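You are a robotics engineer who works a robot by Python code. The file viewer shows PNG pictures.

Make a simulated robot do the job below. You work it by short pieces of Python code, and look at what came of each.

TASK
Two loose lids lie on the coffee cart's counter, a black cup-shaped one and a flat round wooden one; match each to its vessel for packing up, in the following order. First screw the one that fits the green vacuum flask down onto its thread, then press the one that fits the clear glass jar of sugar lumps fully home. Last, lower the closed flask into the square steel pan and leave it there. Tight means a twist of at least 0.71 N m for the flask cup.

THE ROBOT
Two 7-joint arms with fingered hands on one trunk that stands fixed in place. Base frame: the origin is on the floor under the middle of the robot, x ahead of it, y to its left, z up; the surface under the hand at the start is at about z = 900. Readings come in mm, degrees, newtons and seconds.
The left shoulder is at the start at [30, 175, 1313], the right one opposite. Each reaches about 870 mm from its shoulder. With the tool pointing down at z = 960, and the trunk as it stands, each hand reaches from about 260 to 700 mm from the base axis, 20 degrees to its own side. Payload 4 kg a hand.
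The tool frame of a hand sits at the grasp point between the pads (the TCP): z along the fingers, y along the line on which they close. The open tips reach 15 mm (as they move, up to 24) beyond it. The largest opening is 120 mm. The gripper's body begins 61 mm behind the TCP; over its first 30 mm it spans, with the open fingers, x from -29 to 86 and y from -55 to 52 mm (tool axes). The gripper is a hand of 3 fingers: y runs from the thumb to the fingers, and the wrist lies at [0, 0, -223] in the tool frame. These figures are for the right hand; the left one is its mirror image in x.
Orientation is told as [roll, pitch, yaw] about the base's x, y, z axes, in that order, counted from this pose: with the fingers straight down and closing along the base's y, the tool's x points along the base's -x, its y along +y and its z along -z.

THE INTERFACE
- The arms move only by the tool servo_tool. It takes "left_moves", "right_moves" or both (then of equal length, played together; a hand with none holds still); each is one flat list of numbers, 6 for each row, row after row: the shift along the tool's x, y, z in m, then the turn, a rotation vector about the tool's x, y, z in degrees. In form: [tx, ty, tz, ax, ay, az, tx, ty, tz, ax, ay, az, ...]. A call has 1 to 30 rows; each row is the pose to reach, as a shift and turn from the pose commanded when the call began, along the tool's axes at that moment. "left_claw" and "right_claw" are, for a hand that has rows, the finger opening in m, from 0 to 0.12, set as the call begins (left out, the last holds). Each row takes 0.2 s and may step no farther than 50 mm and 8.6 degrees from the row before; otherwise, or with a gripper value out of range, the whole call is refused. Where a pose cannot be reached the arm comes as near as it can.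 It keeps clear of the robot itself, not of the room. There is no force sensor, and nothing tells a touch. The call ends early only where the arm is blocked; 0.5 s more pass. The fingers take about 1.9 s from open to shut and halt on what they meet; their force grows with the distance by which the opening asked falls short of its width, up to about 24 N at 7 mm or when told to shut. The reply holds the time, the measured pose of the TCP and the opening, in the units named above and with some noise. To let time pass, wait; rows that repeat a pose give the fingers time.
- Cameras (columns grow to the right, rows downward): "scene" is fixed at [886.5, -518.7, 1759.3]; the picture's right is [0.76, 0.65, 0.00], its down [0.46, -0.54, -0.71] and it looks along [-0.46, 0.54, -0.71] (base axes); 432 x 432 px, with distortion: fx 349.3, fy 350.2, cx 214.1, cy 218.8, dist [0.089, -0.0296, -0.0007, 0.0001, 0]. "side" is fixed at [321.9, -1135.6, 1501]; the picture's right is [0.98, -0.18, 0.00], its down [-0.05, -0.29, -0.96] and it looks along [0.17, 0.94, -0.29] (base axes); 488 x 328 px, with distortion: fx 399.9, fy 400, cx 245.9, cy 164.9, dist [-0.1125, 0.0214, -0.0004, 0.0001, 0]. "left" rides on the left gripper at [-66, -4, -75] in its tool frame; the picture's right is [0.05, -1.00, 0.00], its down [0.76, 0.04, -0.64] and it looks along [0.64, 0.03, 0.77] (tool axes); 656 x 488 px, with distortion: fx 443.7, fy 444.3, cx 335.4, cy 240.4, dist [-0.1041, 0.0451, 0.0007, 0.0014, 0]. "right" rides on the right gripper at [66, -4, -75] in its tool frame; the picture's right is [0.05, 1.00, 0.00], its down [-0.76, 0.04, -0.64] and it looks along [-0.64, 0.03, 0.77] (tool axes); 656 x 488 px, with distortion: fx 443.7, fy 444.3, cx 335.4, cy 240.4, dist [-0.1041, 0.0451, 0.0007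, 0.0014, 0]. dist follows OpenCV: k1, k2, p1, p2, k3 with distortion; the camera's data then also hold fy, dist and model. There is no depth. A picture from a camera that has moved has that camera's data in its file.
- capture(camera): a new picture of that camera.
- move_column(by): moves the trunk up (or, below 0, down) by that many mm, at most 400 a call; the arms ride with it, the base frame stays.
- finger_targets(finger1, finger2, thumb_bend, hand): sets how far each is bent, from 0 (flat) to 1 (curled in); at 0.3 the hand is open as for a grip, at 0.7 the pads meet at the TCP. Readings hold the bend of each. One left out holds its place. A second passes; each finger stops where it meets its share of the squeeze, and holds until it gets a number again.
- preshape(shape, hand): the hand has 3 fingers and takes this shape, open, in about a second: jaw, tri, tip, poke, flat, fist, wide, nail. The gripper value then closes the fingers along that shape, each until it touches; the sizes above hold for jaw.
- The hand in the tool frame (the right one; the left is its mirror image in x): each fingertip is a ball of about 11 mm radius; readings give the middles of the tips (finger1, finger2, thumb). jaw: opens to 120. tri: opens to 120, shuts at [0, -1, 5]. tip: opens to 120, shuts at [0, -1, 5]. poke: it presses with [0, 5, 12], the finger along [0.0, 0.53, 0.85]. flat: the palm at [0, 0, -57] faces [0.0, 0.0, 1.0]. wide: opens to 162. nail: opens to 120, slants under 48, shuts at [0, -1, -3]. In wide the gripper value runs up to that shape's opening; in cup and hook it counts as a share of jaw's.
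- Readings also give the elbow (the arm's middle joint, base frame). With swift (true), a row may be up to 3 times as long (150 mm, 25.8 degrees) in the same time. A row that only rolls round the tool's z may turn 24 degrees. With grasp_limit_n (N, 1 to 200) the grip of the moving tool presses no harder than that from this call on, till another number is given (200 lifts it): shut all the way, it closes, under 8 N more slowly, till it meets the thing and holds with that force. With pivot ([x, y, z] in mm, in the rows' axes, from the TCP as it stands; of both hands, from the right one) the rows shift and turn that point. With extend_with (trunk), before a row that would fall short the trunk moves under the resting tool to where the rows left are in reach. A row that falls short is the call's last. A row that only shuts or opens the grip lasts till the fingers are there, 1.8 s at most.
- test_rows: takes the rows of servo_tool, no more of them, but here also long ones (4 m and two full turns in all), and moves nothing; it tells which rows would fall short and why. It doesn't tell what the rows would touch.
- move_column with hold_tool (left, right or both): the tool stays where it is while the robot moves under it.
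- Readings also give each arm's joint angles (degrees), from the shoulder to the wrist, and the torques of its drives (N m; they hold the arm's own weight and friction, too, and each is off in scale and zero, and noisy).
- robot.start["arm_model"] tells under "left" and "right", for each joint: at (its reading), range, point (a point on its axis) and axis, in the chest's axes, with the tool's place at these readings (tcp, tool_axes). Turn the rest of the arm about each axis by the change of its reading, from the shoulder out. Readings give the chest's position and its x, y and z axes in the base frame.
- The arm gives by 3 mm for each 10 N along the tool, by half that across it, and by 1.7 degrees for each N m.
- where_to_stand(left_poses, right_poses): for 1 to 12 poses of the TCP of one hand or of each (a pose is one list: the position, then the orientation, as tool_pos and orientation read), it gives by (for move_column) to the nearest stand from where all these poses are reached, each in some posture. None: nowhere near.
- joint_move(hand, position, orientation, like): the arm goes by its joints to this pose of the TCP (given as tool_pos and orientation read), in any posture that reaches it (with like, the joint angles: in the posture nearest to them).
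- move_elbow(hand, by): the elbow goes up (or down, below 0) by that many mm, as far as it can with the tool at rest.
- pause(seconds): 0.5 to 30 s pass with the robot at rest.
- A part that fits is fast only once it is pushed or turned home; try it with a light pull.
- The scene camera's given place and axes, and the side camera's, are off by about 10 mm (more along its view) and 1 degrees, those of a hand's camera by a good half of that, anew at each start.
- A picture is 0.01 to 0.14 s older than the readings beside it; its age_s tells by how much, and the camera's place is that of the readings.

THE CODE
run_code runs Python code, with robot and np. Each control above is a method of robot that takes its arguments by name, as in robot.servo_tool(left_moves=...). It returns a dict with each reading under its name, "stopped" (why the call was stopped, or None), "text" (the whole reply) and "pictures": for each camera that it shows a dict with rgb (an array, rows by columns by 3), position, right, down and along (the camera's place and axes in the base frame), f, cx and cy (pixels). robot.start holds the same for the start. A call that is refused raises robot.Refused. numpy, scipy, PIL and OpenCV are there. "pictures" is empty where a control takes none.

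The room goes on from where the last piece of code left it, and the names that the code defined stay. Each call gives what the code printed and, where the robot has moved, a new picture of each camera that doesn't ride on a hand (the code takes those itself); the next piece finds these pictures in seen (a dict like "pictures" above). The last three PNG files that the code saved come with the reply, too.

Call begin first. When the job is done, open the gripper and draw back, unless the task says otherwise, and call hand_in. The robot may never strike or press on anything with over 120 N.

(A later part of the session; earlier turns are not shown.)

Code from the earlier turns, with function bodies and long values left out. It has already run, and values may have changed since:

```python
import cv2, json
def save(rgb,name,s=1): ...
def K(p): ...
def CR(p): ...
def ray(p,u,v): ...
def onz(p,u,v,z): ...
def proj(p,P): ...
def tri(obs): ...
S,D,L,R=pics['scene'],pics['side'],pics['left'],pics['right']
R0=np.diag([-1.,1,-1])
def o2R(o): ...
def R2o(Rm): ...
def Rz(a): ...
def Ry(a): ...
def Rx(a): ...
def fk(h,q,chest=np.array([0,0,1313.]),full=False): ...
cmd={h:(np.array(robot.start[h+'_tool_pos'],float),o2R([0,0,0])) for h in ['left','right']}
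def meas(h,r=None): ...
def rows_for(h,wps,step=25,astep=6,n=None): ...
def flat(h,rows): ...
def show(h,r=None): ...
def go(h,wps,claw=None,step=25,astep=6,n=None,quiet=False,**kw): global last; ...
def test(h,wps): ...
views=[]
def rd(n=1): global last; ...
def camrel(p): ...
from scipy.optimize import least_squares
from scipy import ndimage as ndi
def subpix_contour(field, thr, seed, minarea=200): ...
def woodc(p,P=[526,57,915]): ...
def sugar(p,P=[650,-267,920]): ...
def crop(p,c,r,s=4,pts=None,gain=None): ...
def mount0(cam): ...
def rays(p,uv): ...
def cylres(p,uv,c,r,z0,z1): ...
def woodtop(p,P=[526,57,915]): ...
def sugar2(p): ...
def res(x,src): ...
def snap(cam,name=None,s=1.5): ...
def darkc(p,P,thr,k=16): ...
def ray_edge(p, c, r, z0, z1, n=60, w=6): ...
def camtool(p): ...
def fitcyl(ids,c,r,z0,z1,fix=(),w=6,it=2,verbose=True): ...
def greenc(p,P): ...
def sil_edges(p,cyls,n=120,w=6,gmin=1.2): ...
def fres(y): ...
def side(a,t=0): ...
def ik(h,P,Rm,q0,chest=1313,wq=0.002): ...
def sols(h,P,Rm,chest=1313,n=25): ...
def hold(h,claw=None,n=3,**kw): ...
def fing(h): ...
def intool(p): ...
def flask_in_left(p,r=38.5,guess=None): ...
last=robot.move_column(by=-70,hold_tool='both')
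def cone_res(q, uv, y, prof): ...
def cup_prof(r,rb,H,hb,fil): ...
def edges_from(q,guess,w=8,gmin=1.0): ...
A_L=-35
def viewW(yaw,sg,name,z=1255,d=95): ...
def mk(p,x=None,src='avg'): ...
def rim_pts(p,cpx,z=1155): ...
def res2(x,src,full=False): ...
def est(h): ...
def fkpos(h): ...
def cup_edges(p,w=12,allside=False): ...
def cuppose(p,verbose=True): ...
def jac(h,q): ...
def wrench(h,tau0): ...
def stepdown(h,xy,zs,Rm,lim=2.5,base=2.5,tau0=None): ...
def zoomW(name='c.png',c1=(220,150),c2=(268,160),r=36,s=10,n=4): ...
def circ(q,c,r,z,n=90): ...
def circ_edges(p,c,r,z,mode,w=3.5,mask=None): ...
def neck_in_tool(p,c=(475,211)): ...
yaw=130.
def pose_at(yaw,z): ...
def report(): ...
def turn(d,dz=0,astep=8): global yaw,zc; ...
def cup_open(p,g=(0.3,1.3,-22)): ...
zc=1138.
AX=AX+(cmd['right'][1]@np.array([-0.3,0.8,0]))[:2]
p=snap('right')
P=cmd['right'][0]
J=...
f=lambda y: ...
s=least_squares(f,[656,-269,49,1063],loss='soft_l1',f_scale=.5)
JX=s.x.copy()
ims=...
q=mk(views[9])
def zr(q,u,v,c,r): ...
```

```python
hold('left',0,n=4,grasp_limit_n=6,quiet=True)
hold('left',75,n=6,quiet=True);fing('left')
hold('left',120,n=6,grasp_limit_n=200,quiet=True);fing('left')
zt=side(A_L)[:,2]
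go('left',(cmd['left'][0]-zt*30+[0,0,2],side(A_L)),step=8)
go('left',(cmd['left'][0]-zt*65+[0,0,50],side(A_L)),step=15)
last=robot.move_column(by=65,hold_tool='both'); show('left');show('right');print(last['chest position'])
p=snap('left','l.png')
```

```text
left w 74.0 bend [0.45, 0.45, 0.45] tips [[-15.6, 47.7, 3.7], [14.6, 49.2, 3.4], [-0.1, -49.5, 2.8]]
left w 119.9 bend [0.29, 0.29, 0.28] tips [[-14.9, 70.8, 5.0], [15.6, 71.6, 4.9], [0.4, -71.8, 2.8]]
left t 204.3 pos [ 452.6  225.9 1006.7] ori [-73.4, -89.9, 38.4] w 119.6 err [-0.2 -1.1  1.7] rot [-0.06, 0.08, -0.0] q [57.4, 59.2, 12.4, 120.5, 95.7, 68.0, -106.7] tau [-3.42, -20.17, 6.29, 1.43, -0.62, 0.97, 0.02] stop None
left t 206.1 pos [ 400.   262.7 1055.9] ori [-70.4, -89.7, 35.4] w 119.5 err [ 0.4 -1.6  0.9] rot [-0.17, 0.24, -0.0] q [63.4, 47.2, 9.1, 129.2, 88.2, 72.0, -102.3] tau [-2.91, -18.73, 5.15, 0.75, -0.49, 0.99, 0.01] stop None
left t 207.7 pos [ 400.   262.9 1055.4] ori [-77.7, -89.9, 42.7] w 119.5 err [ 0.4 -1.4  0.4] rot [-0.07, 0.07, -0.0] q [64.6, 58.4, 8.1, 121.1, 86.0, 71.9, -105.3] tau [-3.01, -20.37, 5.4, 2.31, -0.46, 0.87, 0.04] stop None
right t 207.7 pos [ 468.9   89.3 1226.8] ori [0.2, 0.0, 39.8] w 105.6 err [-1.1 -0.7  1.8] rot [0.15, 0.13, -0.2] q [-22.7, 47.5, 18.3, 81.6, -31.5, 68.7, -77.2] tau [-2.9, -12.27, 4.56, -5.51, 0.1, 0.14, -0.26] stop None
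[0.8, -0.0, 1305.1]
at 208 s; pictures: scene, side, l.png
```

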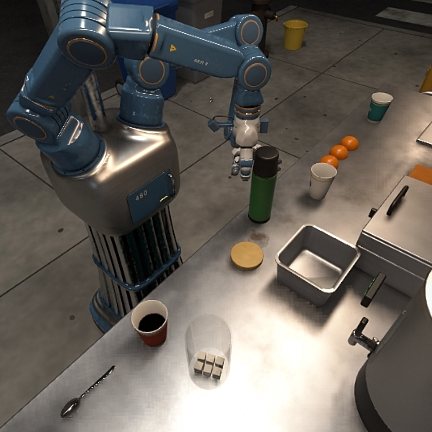

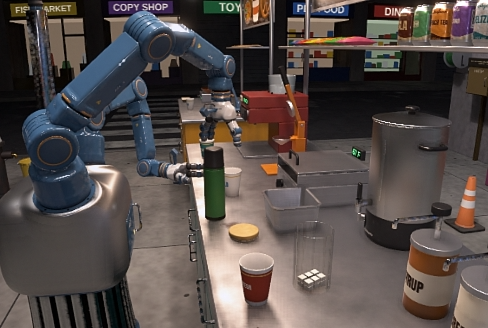

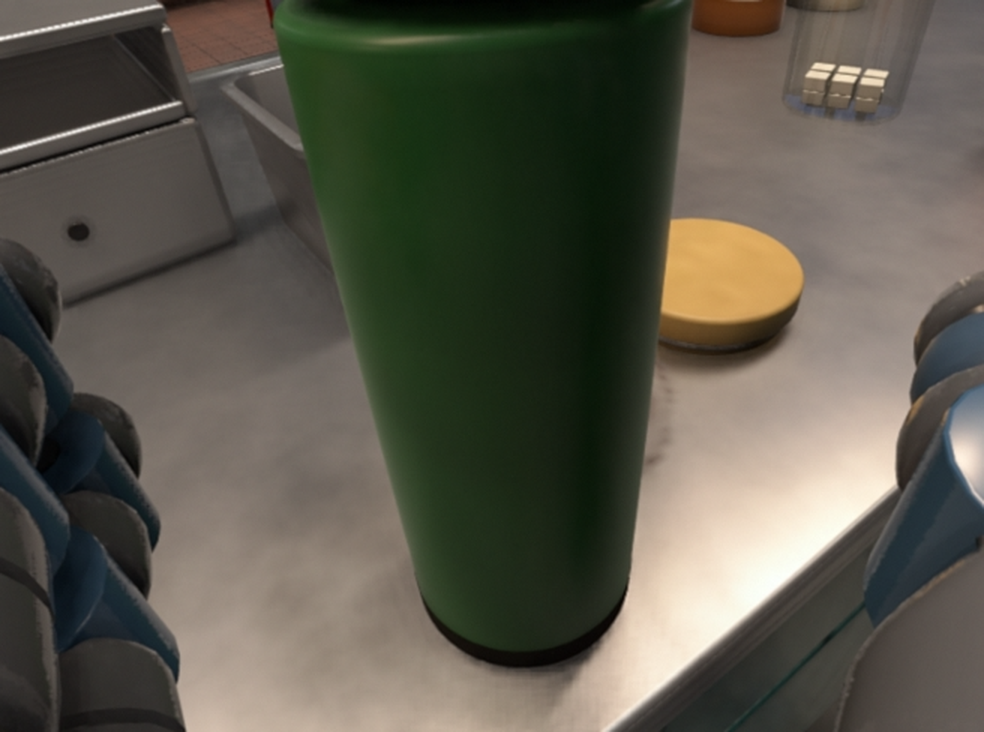

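```python
print('nozzle',tri([(D,395,225),(mk(views[7]),600,480)]) if 0 else '')
wps=[([560,-150,1200],o2R([0,0,0])),([620,-268,1150],o2R([0,0,0])),([657,-268,1115],o2R([0,0,0]))]
test('right',wps+[([657,-268,1060],o2R([0,0,0]))])
go('right',wps[:2],claw=120)
JV=[snap('right')['id']]
go('right',wps[2],step=10)
def avgsnap(cam,name=None,n=3):
    p=snap(cam); p['rgb']=np.mean([p['rgb']]+[robot.capture(camera=cam)['pictures'][cam]['rgb'] for i in range(n-1)],0).astype(np.uint8)
    if name: save(p['rgb'],name,1.5)
    return p
JV.append(avgsnap('right','r.png')['id'])
```

```text
nozzle 
every row is in reach
right fingertips at the last pose, as now bent (base frame): [[641.0, -206.0, 1057.0], [671.0, -206.0, 1057.0], [656.0, -333.0, 1058.0]]
right t 211.5 pos [ 617.6 -269.2 1153. ] ori [0.0, -0.1, 0.1] w 118.6 err [-2.4 -1.2  3. ] rot [0.0, -0.1, 0.1] q [9.0, 53.5, 6.1, 56.5, -26.5, 70.1, -86.4] tau [-3.92, -13.91, 3.04, -5.28, 0.0, 0.0, -0.16] stop None
right t 213.1 pos [ 655.7 -268.6 1117.8] ori [0.0, -0.1, 0.1] w 118.6 err [-1.3 -0.6  2.8] rot [0.0, -0.1, 0.1] q [8.7, 67.6, 6.1, 34.7, -26.3, 76.7, -90.7] tau [-3.93, -14.59, 2.42, -5.65, 0.04, 0.03, -0.24] stop None
at 213 s; pictures: scene, side, r.png
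```

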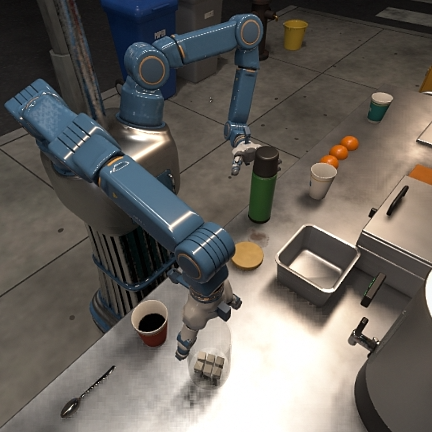

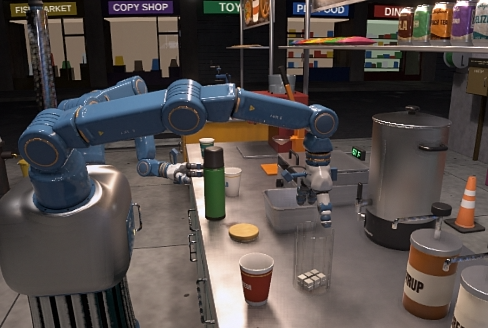

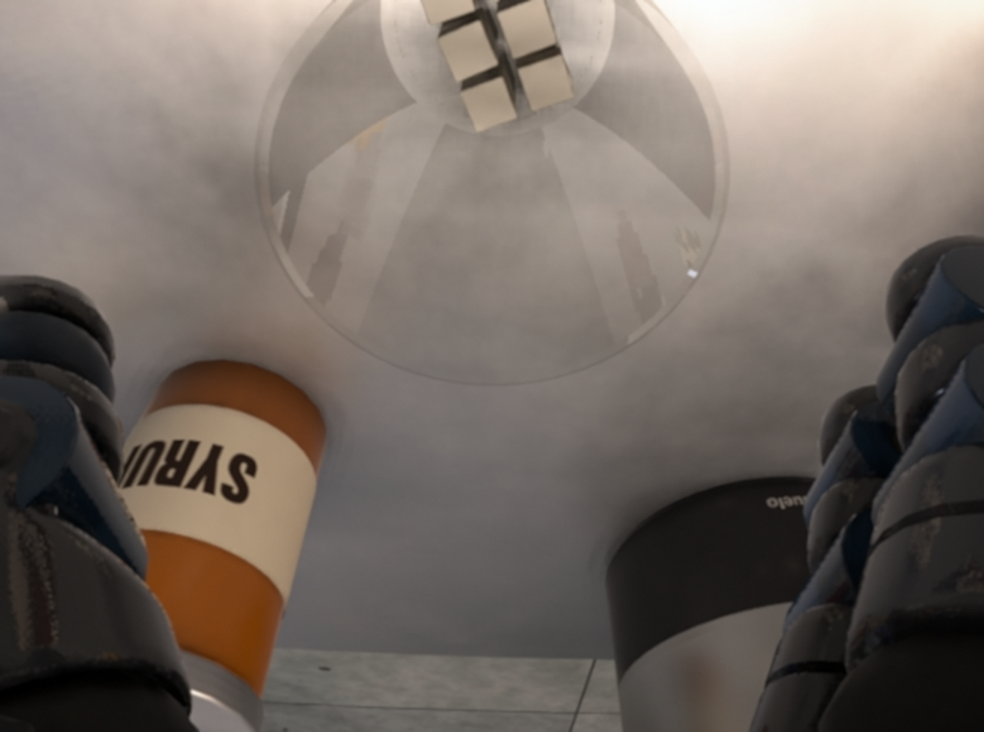

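```python
go('right',([657,-268,1092],o2R([0,0,0])),step=8); JV.append(avgsnap('right')['id'])
go('right',([657,-268,1095],o2R([0,0,70]))); JV.append(avgsnap('right')['id'])
go('right',([657,-268,1095],o2R([0,0,-90]))); JV.append(avgsnap('right')['id'])
go('right',([657,-268,1092],o2R([0,0,0]))); JV.append(avgsnap('right')['id'])
ims=[]
for i in JV[2:]:
    im=views[i]['rgb'].astype(float); hp=im-ndi.gaussian_filter(im,(8,8,0)); im=np.clip(128+hp*7,0,255).astype(np.uint8).copy()
    for u,v in circ(mk(views[i]),JX,50,JX[3],40): cv2.circle(im,(int(round(u)),int(round(v))),1,(255,0,0),-1)
    ims.append(im[:380])
save(np.vstack([np.hstack(ims[:2]),np.hstack(ims[2:])]),'c.png',1.2)
```

```text
right t 214.1 pos [ 655.7 -269.5 1094. ] ori [0.0, -0.1, 0.1] w 118.6 err [-1.3 -1.5  2. ] rot [0.0, -0.1, 0.1] q [9.5, 69.6, 5.9, 34.8, -26.5, 74.5, -90.7] tau [-3.88, -14.95, 2.65, -5.46, 0.0, -0.04, -0.2] stop None
right t 216.8 pos [ 656.9 -268.8 1096.4] ori [0.2, 0.0, 70.1] w 118.6 err [-0.1 -0.8  1.4] rot [0.07, 0.19, 0.1] q [11.4, 70.7, 14.0, 32.5, -34.1, 77.3, -159.2] tau [-4.01, -14.54, 2.86, -5.11, 0.02, 0.03, -0.16] stop None
right t 222.8 pos [ 657.2 -267.9 1096.8] ori [-0.1, 0.0, -90.2] w 118.6 err [0.2 0.1 1.8] rot [0.0, 0.1, -0.2] q [5.6, 70.1, -7.1, 33.0, -13.7, 74.8, -4.4] tau [-3.9, -14.58, 1.67, -6.07, 0.06, 0.11, -0.25] stop None
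right t 226.1 pos [ 655.8 -268.7 1093.7] ori [0.2, -0.1, 0.1] w 118.6 err [-1.2 -0.7  1.7] rot [0.2, -0.1, 0.1] q [9.1, 69.4, 4.4, 34.7, -24.8, 74.5, -91.3] tau [-3.79, -14.29, 2.71, -5.55, 0.12, 0.0, -0.16] stop None
at 226 s; pictures: scene, side, c.png
```

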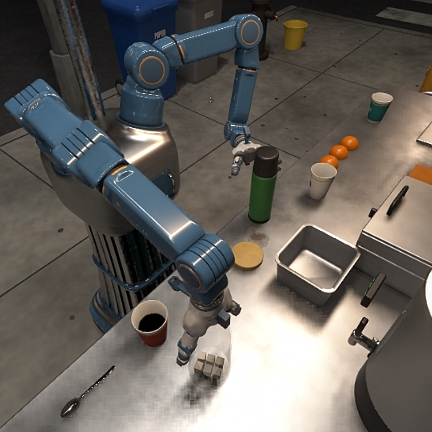

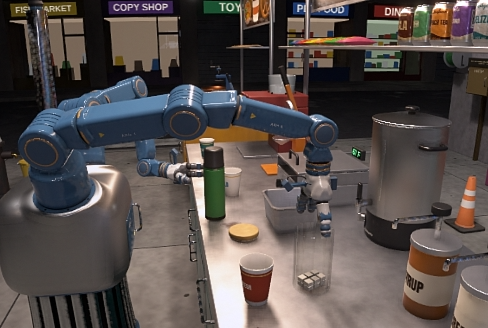

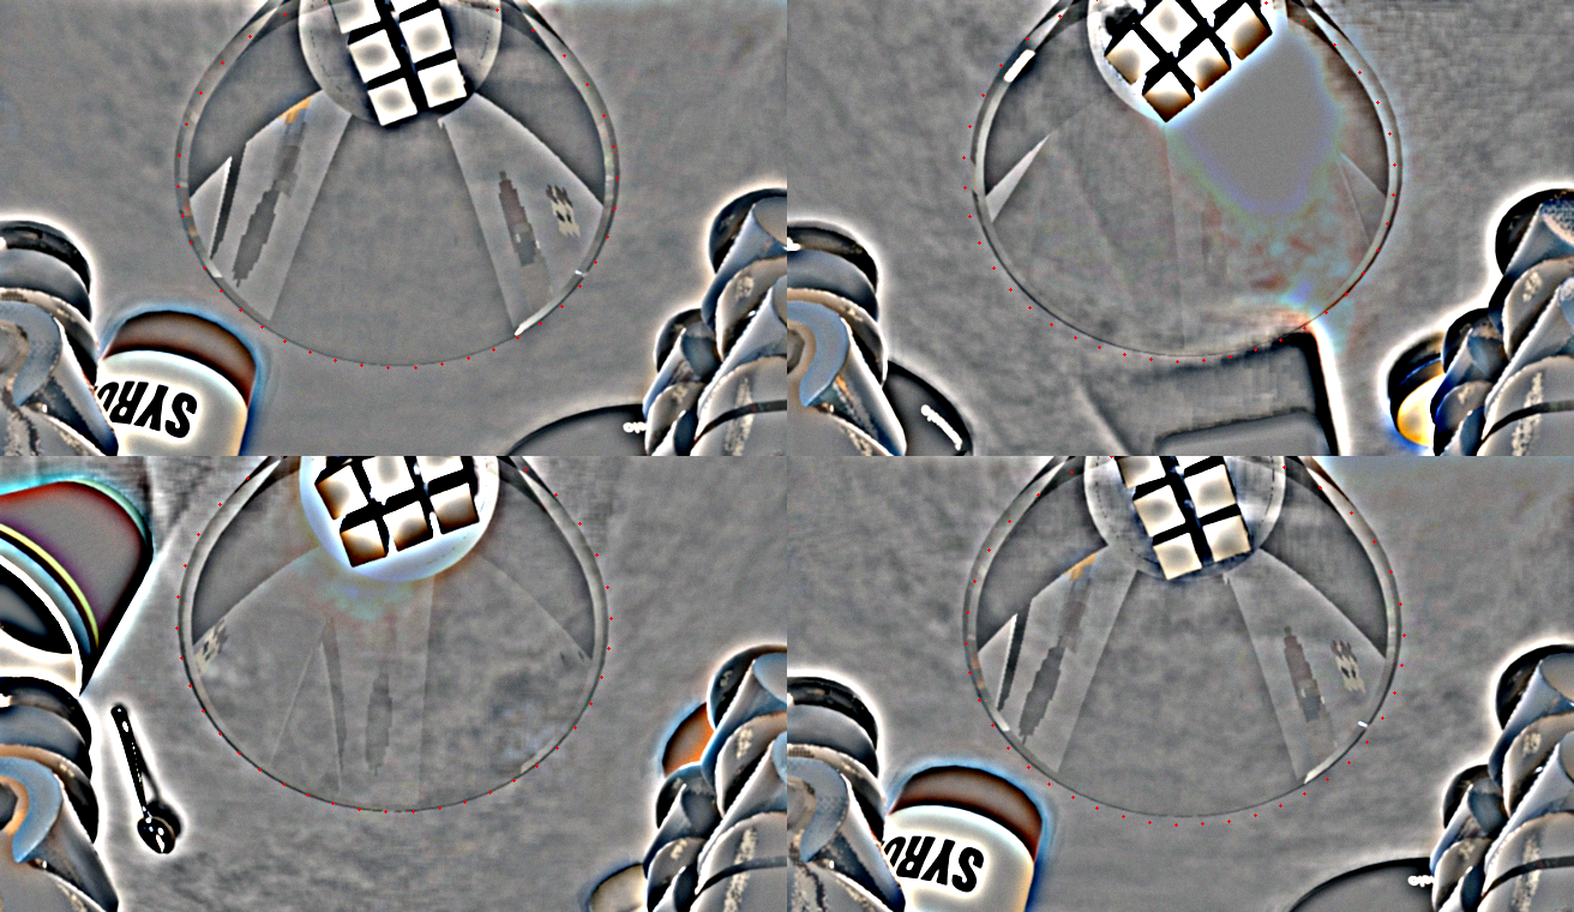

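```python
from scipy.optimize import minimize
def jar_in_tool(p,g,r=50.):
    q=intool(p); im=p['rgb'].astype(float).mean(2); rid=np.clip(ndi.gaussian_filter(im,3)-ndi.gaussian_filter(im,0.8),-3,3)
    def score(y):
        uv=circ(q,y,r,y[2],240); m=(uv[:,1]>70)&(uv[:,1]<480)
        return -ndi.map_coordinates(rid,[uv[m,1],uv[m,0]],order=1).mean()
    best=min([minimize(score,np.array(g)+d,method='Nelder-Mead',options=dict(initial_simplex=np.array(g)+d+np.vstack([np.zeros(3),np.eye(3)*.5]))) for d in np.random.default_rng(1).normal(0,1.3,(25,3))],key=lambda s:s.fun)
    return best.x,best.fun
ims=[];JT={}
for i in JV[1:]:
    p=views[i];P,Rm=mk(p)['avg']; g=Rm.T@(np.r_[JX[:2],JX[3]-1]-P)
    y,sc=jar_in_tool(p,g); JT[i]=y; Pc,Rc=p['cmd']
    print(i,'tool',y,round(sc,2),'meas frame',P+Rm@y,'cmd frame',Pc+Rc@y)
    im=p['rgb'].astype(float); hp=im-ndi.gaussian_filter(im,(8,8,0)); im=np.clip(128+hp*7,0,255).astype(np.uint8).copy()
    for u,v in circ(intool(p),y,50,y[2],40): cv2.circle(im,(int(round(u)),int(round(v))),1,(255,0,0),-1)
    ims.append(im[:340,120:540])
save(np.vstack([np.hstack(ims[:2]),np.hstack(ims[3:])]),'c.png',1.5)
```

```text
50 tool [-0.9 -0.3 53.1] -2.92 meas frame [ 656.4 -268.7 1065.2] cmd frame [ 657.9 -268.3 1061.9]
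51 tool [-0.2  0.9 27.8] -2.32 meas frame [ 656.1 -268.3 1066. ] cmd frame [ 657.2 -267.1 1064.2]
52 tool [-0.7  1.4 32. ] -2.34 meas frame [ 655.6 -268.3 1064.6] cmd frame [ 655.9 -266.9 1063. ]
53 tool [-0.9 -0.  32.4] -2.86 meas frame [ 657.3 -269.5 1064.6] cmd frame [ 657.  -268.9 1062.6]
54 tool [-0.4  0.4 29.7] -2.6 meas frame [ 656.  -268.8 1064.1] cmd frame [ 657.4 -267.6 1062.3]
at 226 s; pictures: c.png
```

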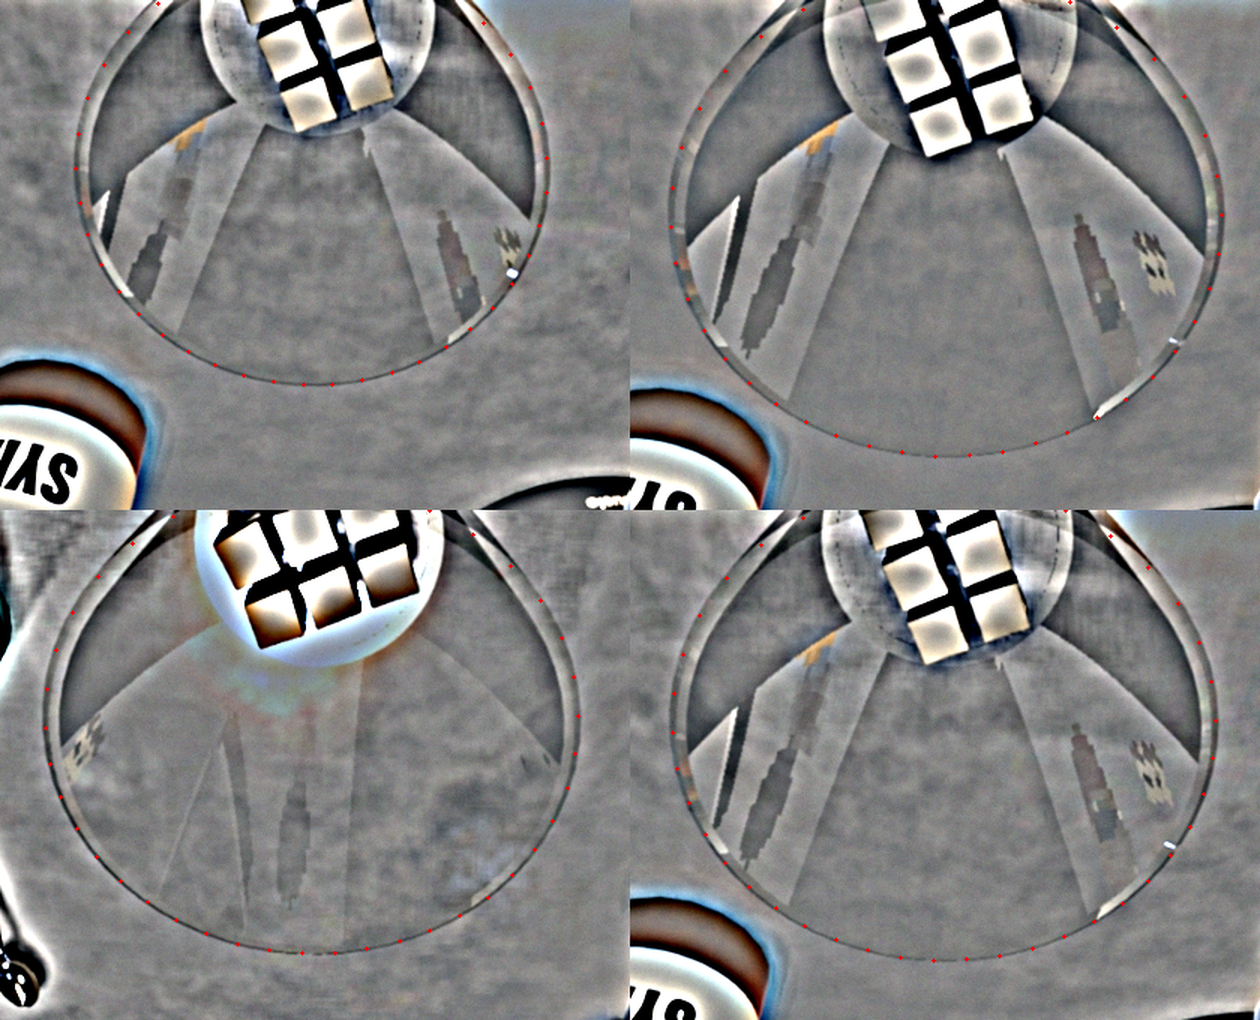

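```python
go('right',[([650,-268,1130],o2R([0,0,0])),([540,-100,1130],o2R([0,0,0])),([531,49.5,1060],o2R([0,0,0])),([531,49.5,965],o2R([0,0,0]))],step=20)
def lid_prof(r=49.3,H=14.5,fil=1.5):
    a=np.linspace(0,np.pi/2,6); top=np.c_[fil-fil*np.cos(a),r-fil+fil*np.sin(a)]
    return np.vstack([top,np.c_[np.linspace(fil,H,20),np.full(20,r)]])
def lid_in_tool(p,g,tilt=False,r=49.3,mask=None):
    q=intool(p); y=np.array(g,float)
    for w in (14,5):
        e1=sil_edges(q,[(y[0],y[1],r,y[2]+.5,y[2]+14.5)],n=240,w=w,gmin=2)
        if mask is not None: e1=e1[mask(e1)]
        s=least_squares(lambda y:cone_res(q,e1,[y[0],y[1],0,0,y[2]],lid_prof(r)),y,loss='soft_l1',f_scale=0.1); y=s.x
    print('lid in tool',s.x,np.median(abs(s.fun)).round(2),len(e1))
    if tilt:
        s2=least_squares(lambda y:cone_res(q,e1,y,lid_prof(r)),[y[0],y[1],0,0,y[2]],loss='soft_l1',f_scale=0.1); print('  with tilt',s2.x[[0,1,4]],np.degrees(s2.x[2:4]),np.median(abs(s2.fun)).round(2))
    return s.x,e1
p=snap('right'); P,Rm=mk(p)['avg']; c,e1=lid_in_tool(p,Rm.T@(np.array([530.8,49.6,926.5])-P),True); print('meas',P+Rm@c,'cmd',cmd['right'][0]+cmd['right'][1]@c)
save(crop(p,(328,244),244,2,e1),'c.png')
```

```text
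right t 232.0 pos [530.4  49.1 968.4] ori [0.2, 0.0, -0.1] w 118.6 err [-0.6 -0.4  3.4] rot [0.2, -0.0, -0.1] q [-17.4, 74.9, 2.1, 72.2, -31.1, 43.6, -47.1] tau [-3.16, -13.73, 3.44, -4.07, 0.03, 0.05, -0.26] stop None
lid in tool [ 0.5  1.4 40.4] 0.07 181
  with tilt [ 0.6  1.5 40.6] [-0.5 -0.3] 0.03
meas [529.8  50.5 928.2] cmd [530.5  50.9 924.6]
at 232 s; pictures: scene, side, c.png
```

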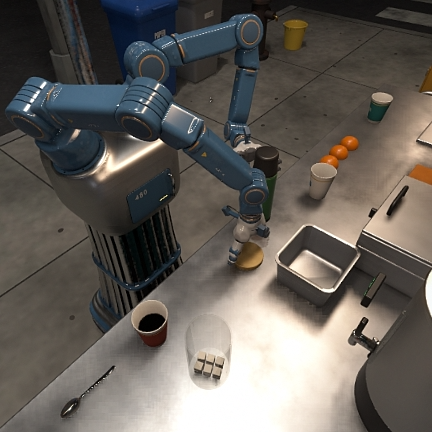

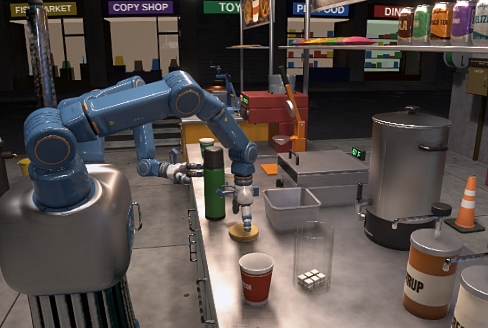

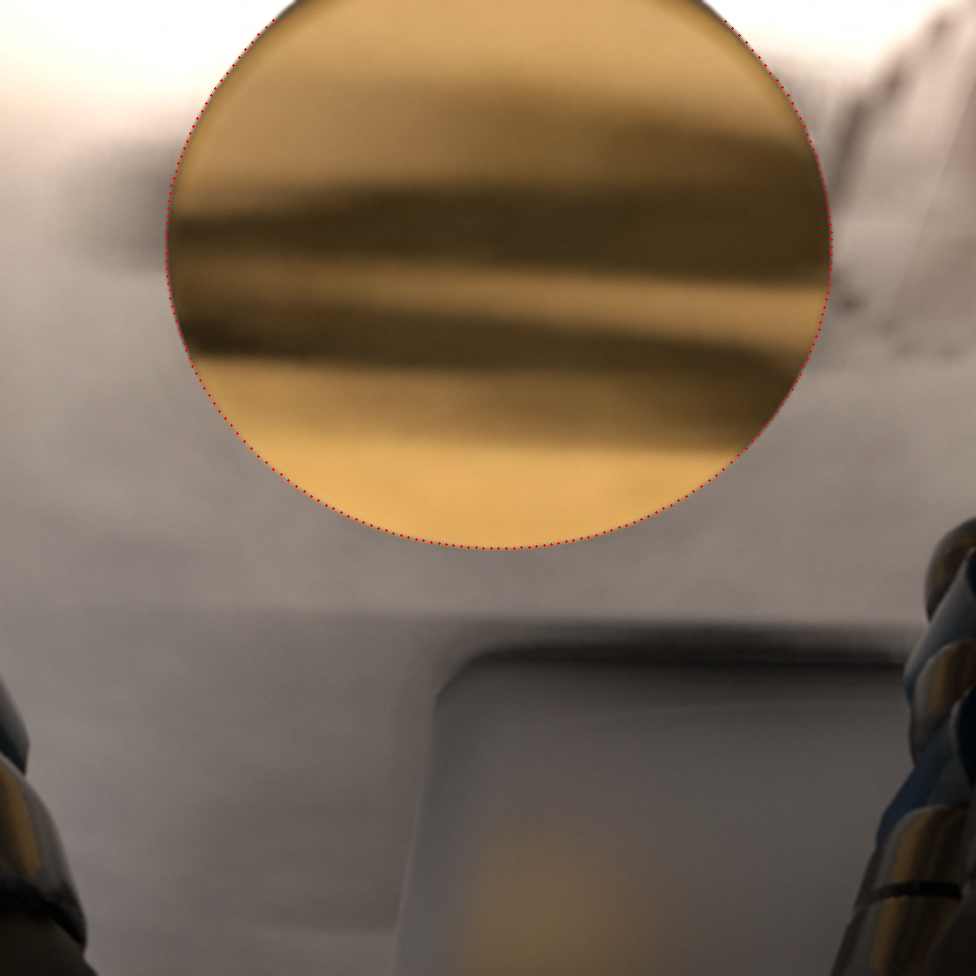

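```python
go('right',([530.5,50.2,935],o2R([0,0,0])),step=8,quiet=True)
go('right',([530.5,50.2,921],o2R([0,0,0])),step=5)
p=snap('right'); c,e1=lid_in_tool(p,[0,0.7,-3.5],True)
hold('right',108,n=4,quiet=True)
hold('right',0,n=8,grasp_limit_n=5);fing('right')
hold('right',0,n=5,grasp_limit_n=200);fing('right')
p=snap('right','r.png'); c,e1=lid_in_tool(p,c,True,mask=lambda e:(e[:,1]<150)|(e[:,1]>345))
```

```text
right t 233.9 pos [530.4  49.  922.9] ori [0.2, 0.1, -0.1] w 118.6 err [-0.1 -1.2  1.9] rot [0.2, 0.1, -0.1] q [-16.4, 80.9, 1.3, 68.3, -31.7, 41.1, -47.3] tau [-3.48, -14.51, 2.92, -3.79, 0.05, -0.01, -0.21] stop None
lid in tool [-0.4  1.3 -3.9] 0.12 220
  with tilt [-0.3  1.5 -3.6] [-0.5 -0.4] 0.07
right t 237.9 pos [529.   48.9 924. ] ori [0.2, 0.0, -0.1] w 93.0 err [-1.5 -1.3  3. ] rot [0.2, -0.0, -0.1] q [-16.4, 80.8, 1.3, 68.4, -31.7, 41.1, -47.3] tau [-3.53, -13.65, 3.11, -4.13, 0.11, 0.04, -0.19] stop None
right w 93.0 bend [0.39, 0.39, 0.39] tips [[15.6, 56.8, 4.5], [-14.6, 57.2, 4.7], [0.2, -58.3, 3.2]]
right t 239.0 pos [529.   48.9 923.9] ori [0.2, 0.0, -0.1] w 91.9 err [-1.5 -1.3  2.9] rot [0.2, -0.0, -0.1] q [-16.4, 80.9, 1.3, 68.4, -31.7, 41.1, -47.3] tau [-3.81, -14.15, 3.23, -4.08, 0.13, 0.06, -0.2] stop None
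right w 91.9 bend [0.4, 0.39, 0.4] tips [[15.0, 55.9, 5.1], [-15.1, 56.8, 4.9], [0.0, -56.9, 3.4]]
lid in tool [-0.2  1.4 -3.8] 0.12 143
  with tilt [-0.2  1.6 -3.9] [ 0.1 -0.5] 0.05
at 239 s; pictures: scene, side, r.png
```

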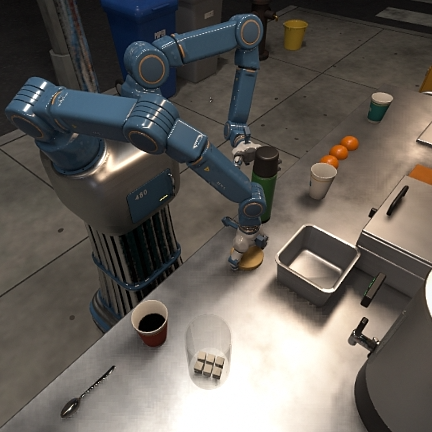

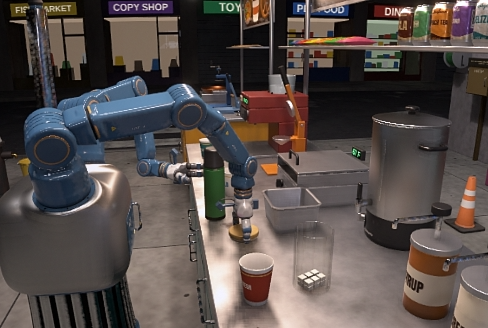

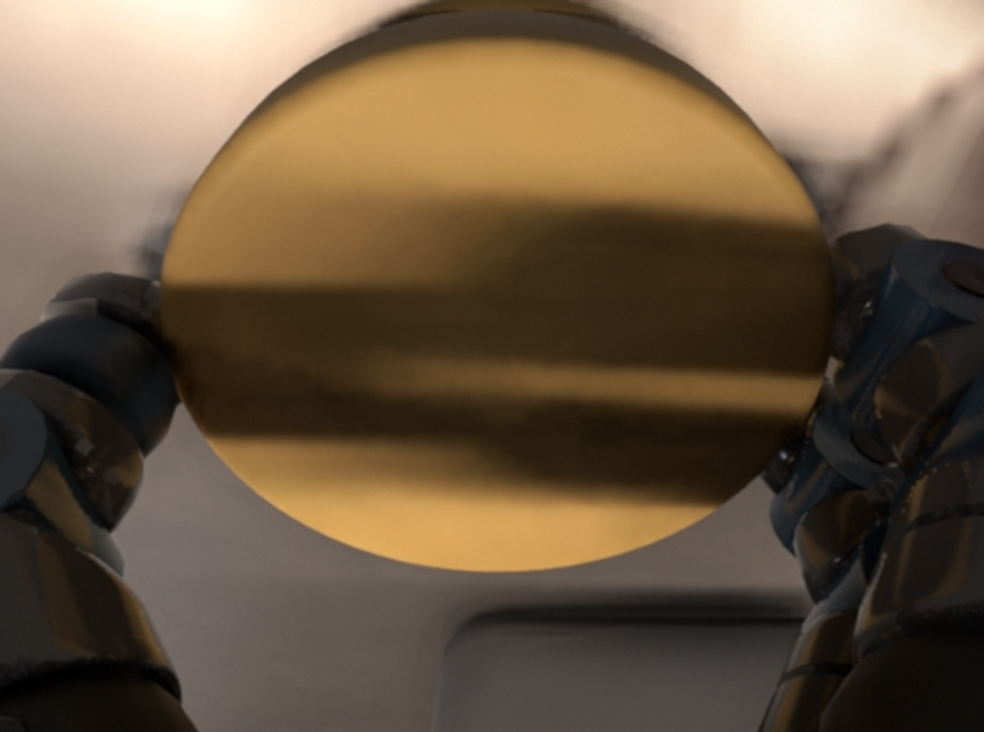

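```python
LM=lambda e:(e[:,1]<150)|(e[:,1]>345)
go('right',([530.5,50.2,945],o2R([0,0,0])),step=6,quiet=True)
p=snap('right'); c,e1=lid_in_tool(p,c,True,mask=LM); fing('right')
go('right',[([530.5,40,1130],o2R([0,0,0])),([560,-130,1130],o2R([0,0,0])),([655,-268,1125],o2R([0,0,0]))],step=18)
p=snap('right'); c,e1=lid_in_tool(p,c,True,mask=LM); fing('right')
JC=np.array([657.5,-267.7])-(R0@np.array([c[0],c[1],0]))[:2]; print(JC)
go('right',([JC[0],JC[1],1108],o2R([0,0,0])),step=6)
go('right',([JC[0],JC[1],1098],o2R([0,0,0])),step=5)
p=snap('right','r.png'); c,e1=lid_in_tool(p,c,True,mask=LM)
zoomW('c.png',c1=(316,228),c2=(208,338),r=42,s=8)
```

```text
lid in tool [-0.3  1.4 -3.9] 0.08 138
  with tilt [-0.3  1.6 -3.9] [ 0.  -0.3] 0.05
right w 91.9 bend [0.4, 0.39, 0.4] tips [[15.0, 55.9, 5.1], [-15.1, 56.8, 4.9], [0.0, -56.9, 3.4]]
right t 247.4 pos [ 655.  -268.  1128.2] ori [0.0, 0.3, 0.0] w 90.9 err [0.  0.  3.2] rot [0.0, 0.3, 0.0] q [8.4, 67.3, 6.1, 33.8, -26.1, 78.3, -90.8] tau [-4.11, -15.36, 2.49, -5.43, 0.0, -0.04, -0.17] stop None
lid in tool [-0.5  1.6 -4. ] 0.1 155
  with tilt [-0.5  1.8 -4.1] [ 0.1 -0.5] 0.05
right w 90.9 bend [0.4, 0.39, 0.4] tips [[15.0, 55.9, 5.1], [-15.5, 56.9, 5.4], [0.0, -56.9, 3.4]]
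[ 657.  -269.3]
right t 248.3 pos [ 655.4 -270.5 1109.9] ori [0.0, 0.2, -0.1] w 90.9 err [-1.6 -1.2  1.9] rot [0.0, 0.2, -0.1] q [9.0, 69.4, 5.9, 32.6, -26.2, 77.1, -91.1] tau [-4.15, -15.13, 2.57, -5.49, 0.08, 0.07, -0.2] stop None
right t 249.0 pos [ 656.7 -269.9 1099.9] ori [-0.2, 0.3, -0.1] w 90.9 err [-0.3 -0.6  1.9] rot [-0.2, 0.3, -0.1] q [9.3, 70.0, 5.8, 33.2, -26.3, 76.0, -91.0] tau [-4.11, -15.33, 2.66, -5.57, 0.07, -0.01, -0.21] stop None
lid in tool [-0.6  1.6 -4. ] 0.11 154
  with tilt [-0.5  1.8 -4.1] [ 0.1 -0.5] 0.06
at 249 s; pictures: scene, side, r.png, c.png
```

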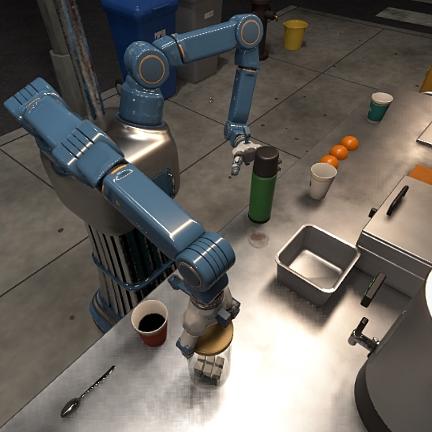

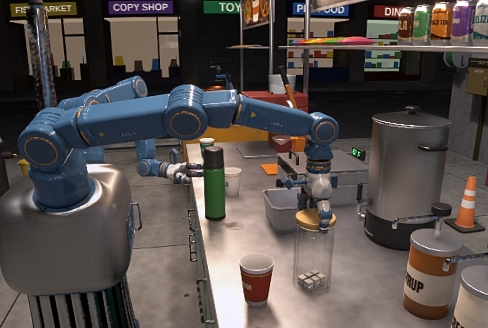

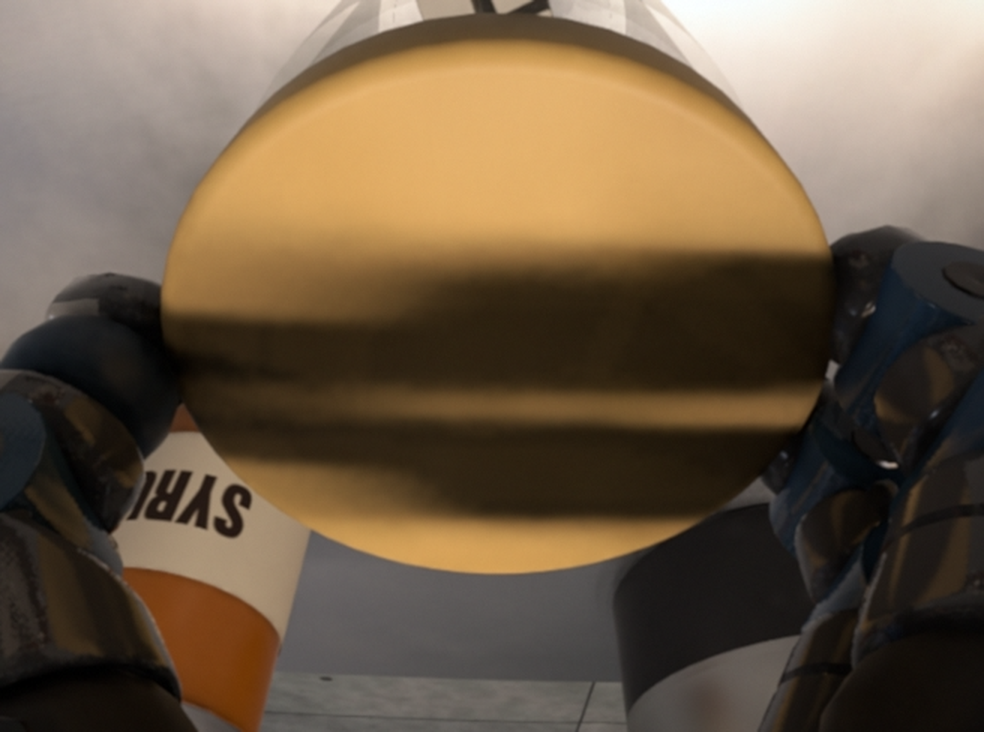

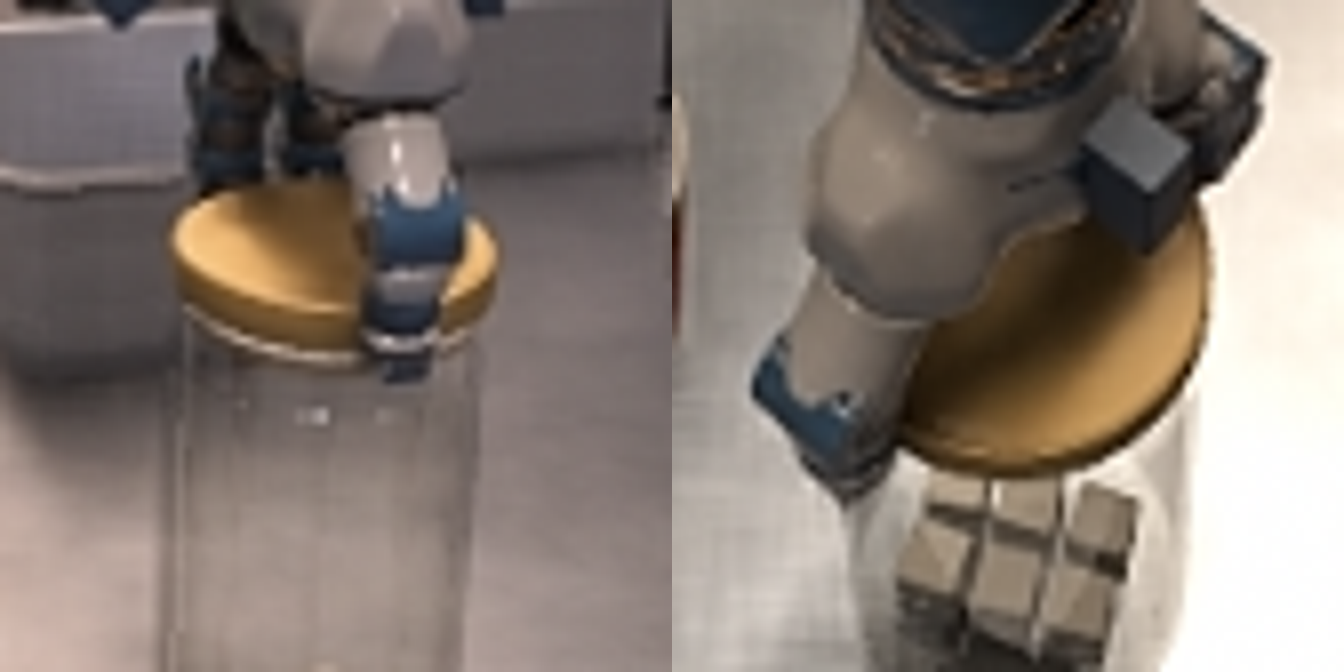

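```python
tau0=np.mean([r['right_joint torques'] for r in rd(3)],0)
stepdown('right',JC,[1092,1088,1085,1083,1081,1079,1077,1075,1073,1071,1069],o2R([0,0,0]),base=2.3,lim=2.2,tau0=tau0)
p=snap('right','r.png'); c,e1=lid_in_tool(p,c,True,mask=LM)
zoomW('c.png',c1=(316,228),c2=(208,338),r=42,s=8)
```

```text
1092 err [-1.  -1.9  1.1] fk [-1.1 -2.7  1.7] rot [-0.2  0.2 -0.1] tau [-3.86, -14.99, 2.87, -5.85, 0.08, 0.11, -0.22] F [ 6.3 -1.2 -0.1] L [400.2, 262.5, 1055.9]
1088 err [-1.2 -1.2  2.6] fk [-1.7 -3.2  2.8] rot [-0.2  0.2 -0.1] tau [-4.05, -14.42, 2.7, -5.73, 0.11, 0.11, -0.3] F [ 9.3 -1.3 -0.9] L [400.1, 262.6, 1055.9]
1085 err [-2.2 -2.5  2. ] fk [-1.4 -2.9  1.7] rot [-0.1  0.2 -0.1] tau [-4.05, -15.33, 2.5, -5.45, 0.1, 0.03, -0.19] F [-3.8  0.3  0.2] L [400.2, 262.5, 1055.9]
1083 err [-0.5 -0.6  2.3] fk [-0.3 -1.7  2.8] rot [-0.2  0.2 -0.1] tau [-3.94, -14.89, 2.53, -6.03, 0.06, 0.09, -0.15] F [10.  -1.6 -0.4] L [400.2, 262.7, 1055.9]
1081 err [-0.8  0.3  0.4] fk [-0.7 -2.7  1.5] rot [-0.1  0.2 -0.1] tau [-4.2, -15.23, 2.26, -5.46, 0.1, -0.02, -0.22] F [-3.   0.3 -0. ] L [400.2, 262.6, 1055.9]
1079 err [-1.3 -1.9  1.2] fk [-1.2 -3.   1.7] rot [-0.1  0.2 -0.1] tau [-4.11, -15.43, 2.71, -5.95, 0.1, 0.05, -0.22] F [ 4.2 -0.9  0.4] L [400.2, 262.6, 1055.9]
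1077 err [-0.8 -1.6  1.1] fk [-1.  -2.9  2.6] rot [-0.2  0.2 -0.1] tau [-4.4, -14.99, 2.43, -5.69, 0.07, -0.02, -0.2] F [ 3.  -0.1 -0.3] L [400.2, 262.6, 1055.9]
1075 err [-2.7 -1.5  2.4] fk [-1.3 -2.1  2.8] rot [ 0.1  0.1 -0.2] tau [-3.01, -14.08, 2.51, -4.54, -0.05, 0.02, -0.26] F [-10.    0.4  -2.1] L [400.0, 262.7, 1056.0]
1073 err [-2.7 -1.5  4.1] fk [-2.3 -0.9  4.1] rot [ 0.2  0.1 -0.2] tau [-3.09, -13.43, 2.52, -4.83, 0.03, 0.06, -0.27] F [ 0.6 -0.8 -3.1] L [399.6, 262.8, 1056.0]
1071 err [-2.5 -1.5  6. ] fk [-1.9 -1.2  6.5] rot [ 0.2  0.1 -0.2] tau [-2.98, -11.87, 2.05, -3.61, 0.04, -0.15, -0.25] F [-9.4  1.3 -5.7] L [399.6, 262.8, 1056.0]
contact
lid in tool [-0.5  1.9 -4.4] 0.08 154
  with tilt [-0.5  2.  -4.2] [-0.2 -0.5] 0.05
at 256 s; pictures: scene, side, r.png, c.png
```

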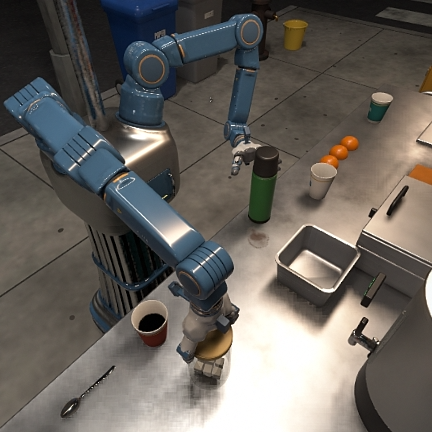

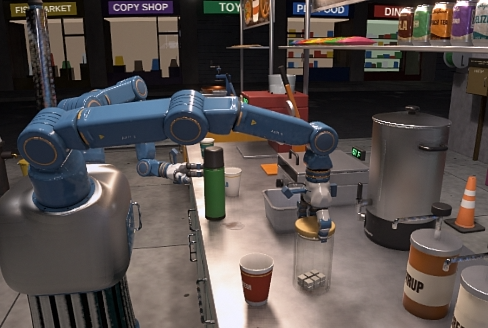

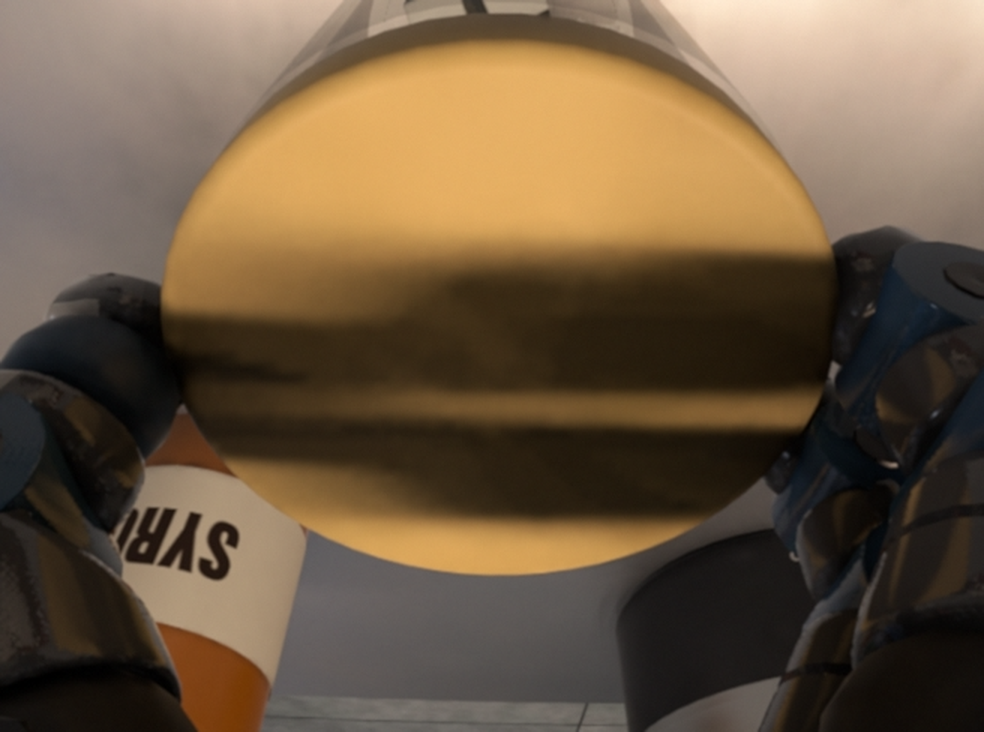

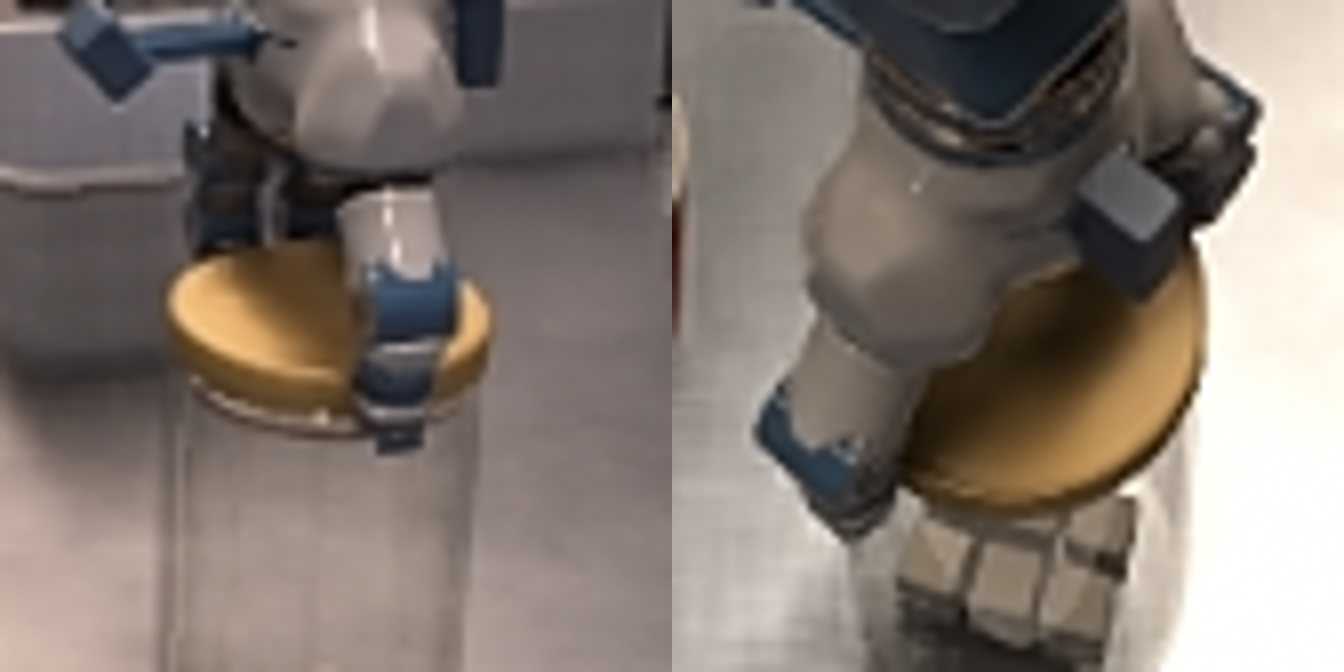

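```python
go('right',([JC[0],JC[1],1074],o2R([0,0,0])),step=3,quiet=True)
hold('right',120,n=6)
p=snap('right'); c,e1=lid_in_tool(p,c,True); P,Rm=mk(p)['avg']; print('lid top meas',P+Rm@c)
go('right',([JC[0]-2,JC[1],1125],o2R([0,0,0])),step=10)
p=snap('right'); P,Rm=mk(p)['avg']; c2,e1=lid_in_tool(p,Rm.T@(np.array([656,-268.6,1081])-P),True); print('lid top meas',P+Rm@c2)
SV=([575,-186,1072],o2R([0,-50,-45]))
wps=[([580,-190,1140],o2R([0,-10,-45])),([570,-181,1120],o2R([0,-50,-45])),SV]
test('right',wps)
go('right',wps,step=15)
pb=avgsnap('right'); save(np.rot90(pb['rgb'],2),'r.png',1.8)
```

```text
right t 259.1 pos [ 656.1 -270.5 1075.9] ori [0.0, 0.2, -0.2] w 119.7 err [-0.9 -1.2  1.9] rot [0.0, 0.2, -0.2] q [10.0, 71.7, 5.6, 33.6, -26.4, 73.6, -90.9] tau [-4.16, -14.78, 2.47, -5.22, 0.07, 0.01, -0.19] stop None
lid in tool [-0.3  1.7 -4.6] 0.13 235
  with tilt [-0.2  1.8 -4.2] [-0.7 -0.1] 0.07
lid top meas [ 656.3 -268.5 1081.3]
right t 260.8 pos [ 654.3 -269.7 1128.2] ori [0.0, 0.2, -0.1] w 119.6 err [-0.7 -0.4  3.2] rot [0.0, 0.2, -0.1] q [8.5, 66.9, 5.8, 34.7, -26.0, 77.7, -90.8] tau [-3.99, -14.45, 2.69, -5.84, 0.06, 0.07, -0.2] stop None
lid in tool [-2.8  1.2 45.6] 0.09 187
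  with tilt [-2.5  1.2 45.9] [-0.8  0. ] 0.04
lid top meas [ 656.9 -268.5 1081.7]
every row is in reach
right fingertips at the last pose, as now bent (base frame): [[620.0, -133.0, 1059.0], [634.0, -146.0, 1082.0], [525.0, -240.0, 1072.0]]
right t 264.9 pos [ 572.2 -187.5 1073.3] ori [0.2, -50.0, -45.2] w 119.4 err [-2.8 -1.5  1.3] rot [0.09, -0.09, -0.05] q [-53.3, 81.1, -60.1, 105.5, -62.9, 7.3, 48.2] tau [-2.58, -11.43, -5.12, -1.88, 0.06, 0.56, -0.21] stop None
at 265 s; pictures: scene, side, r.png
```

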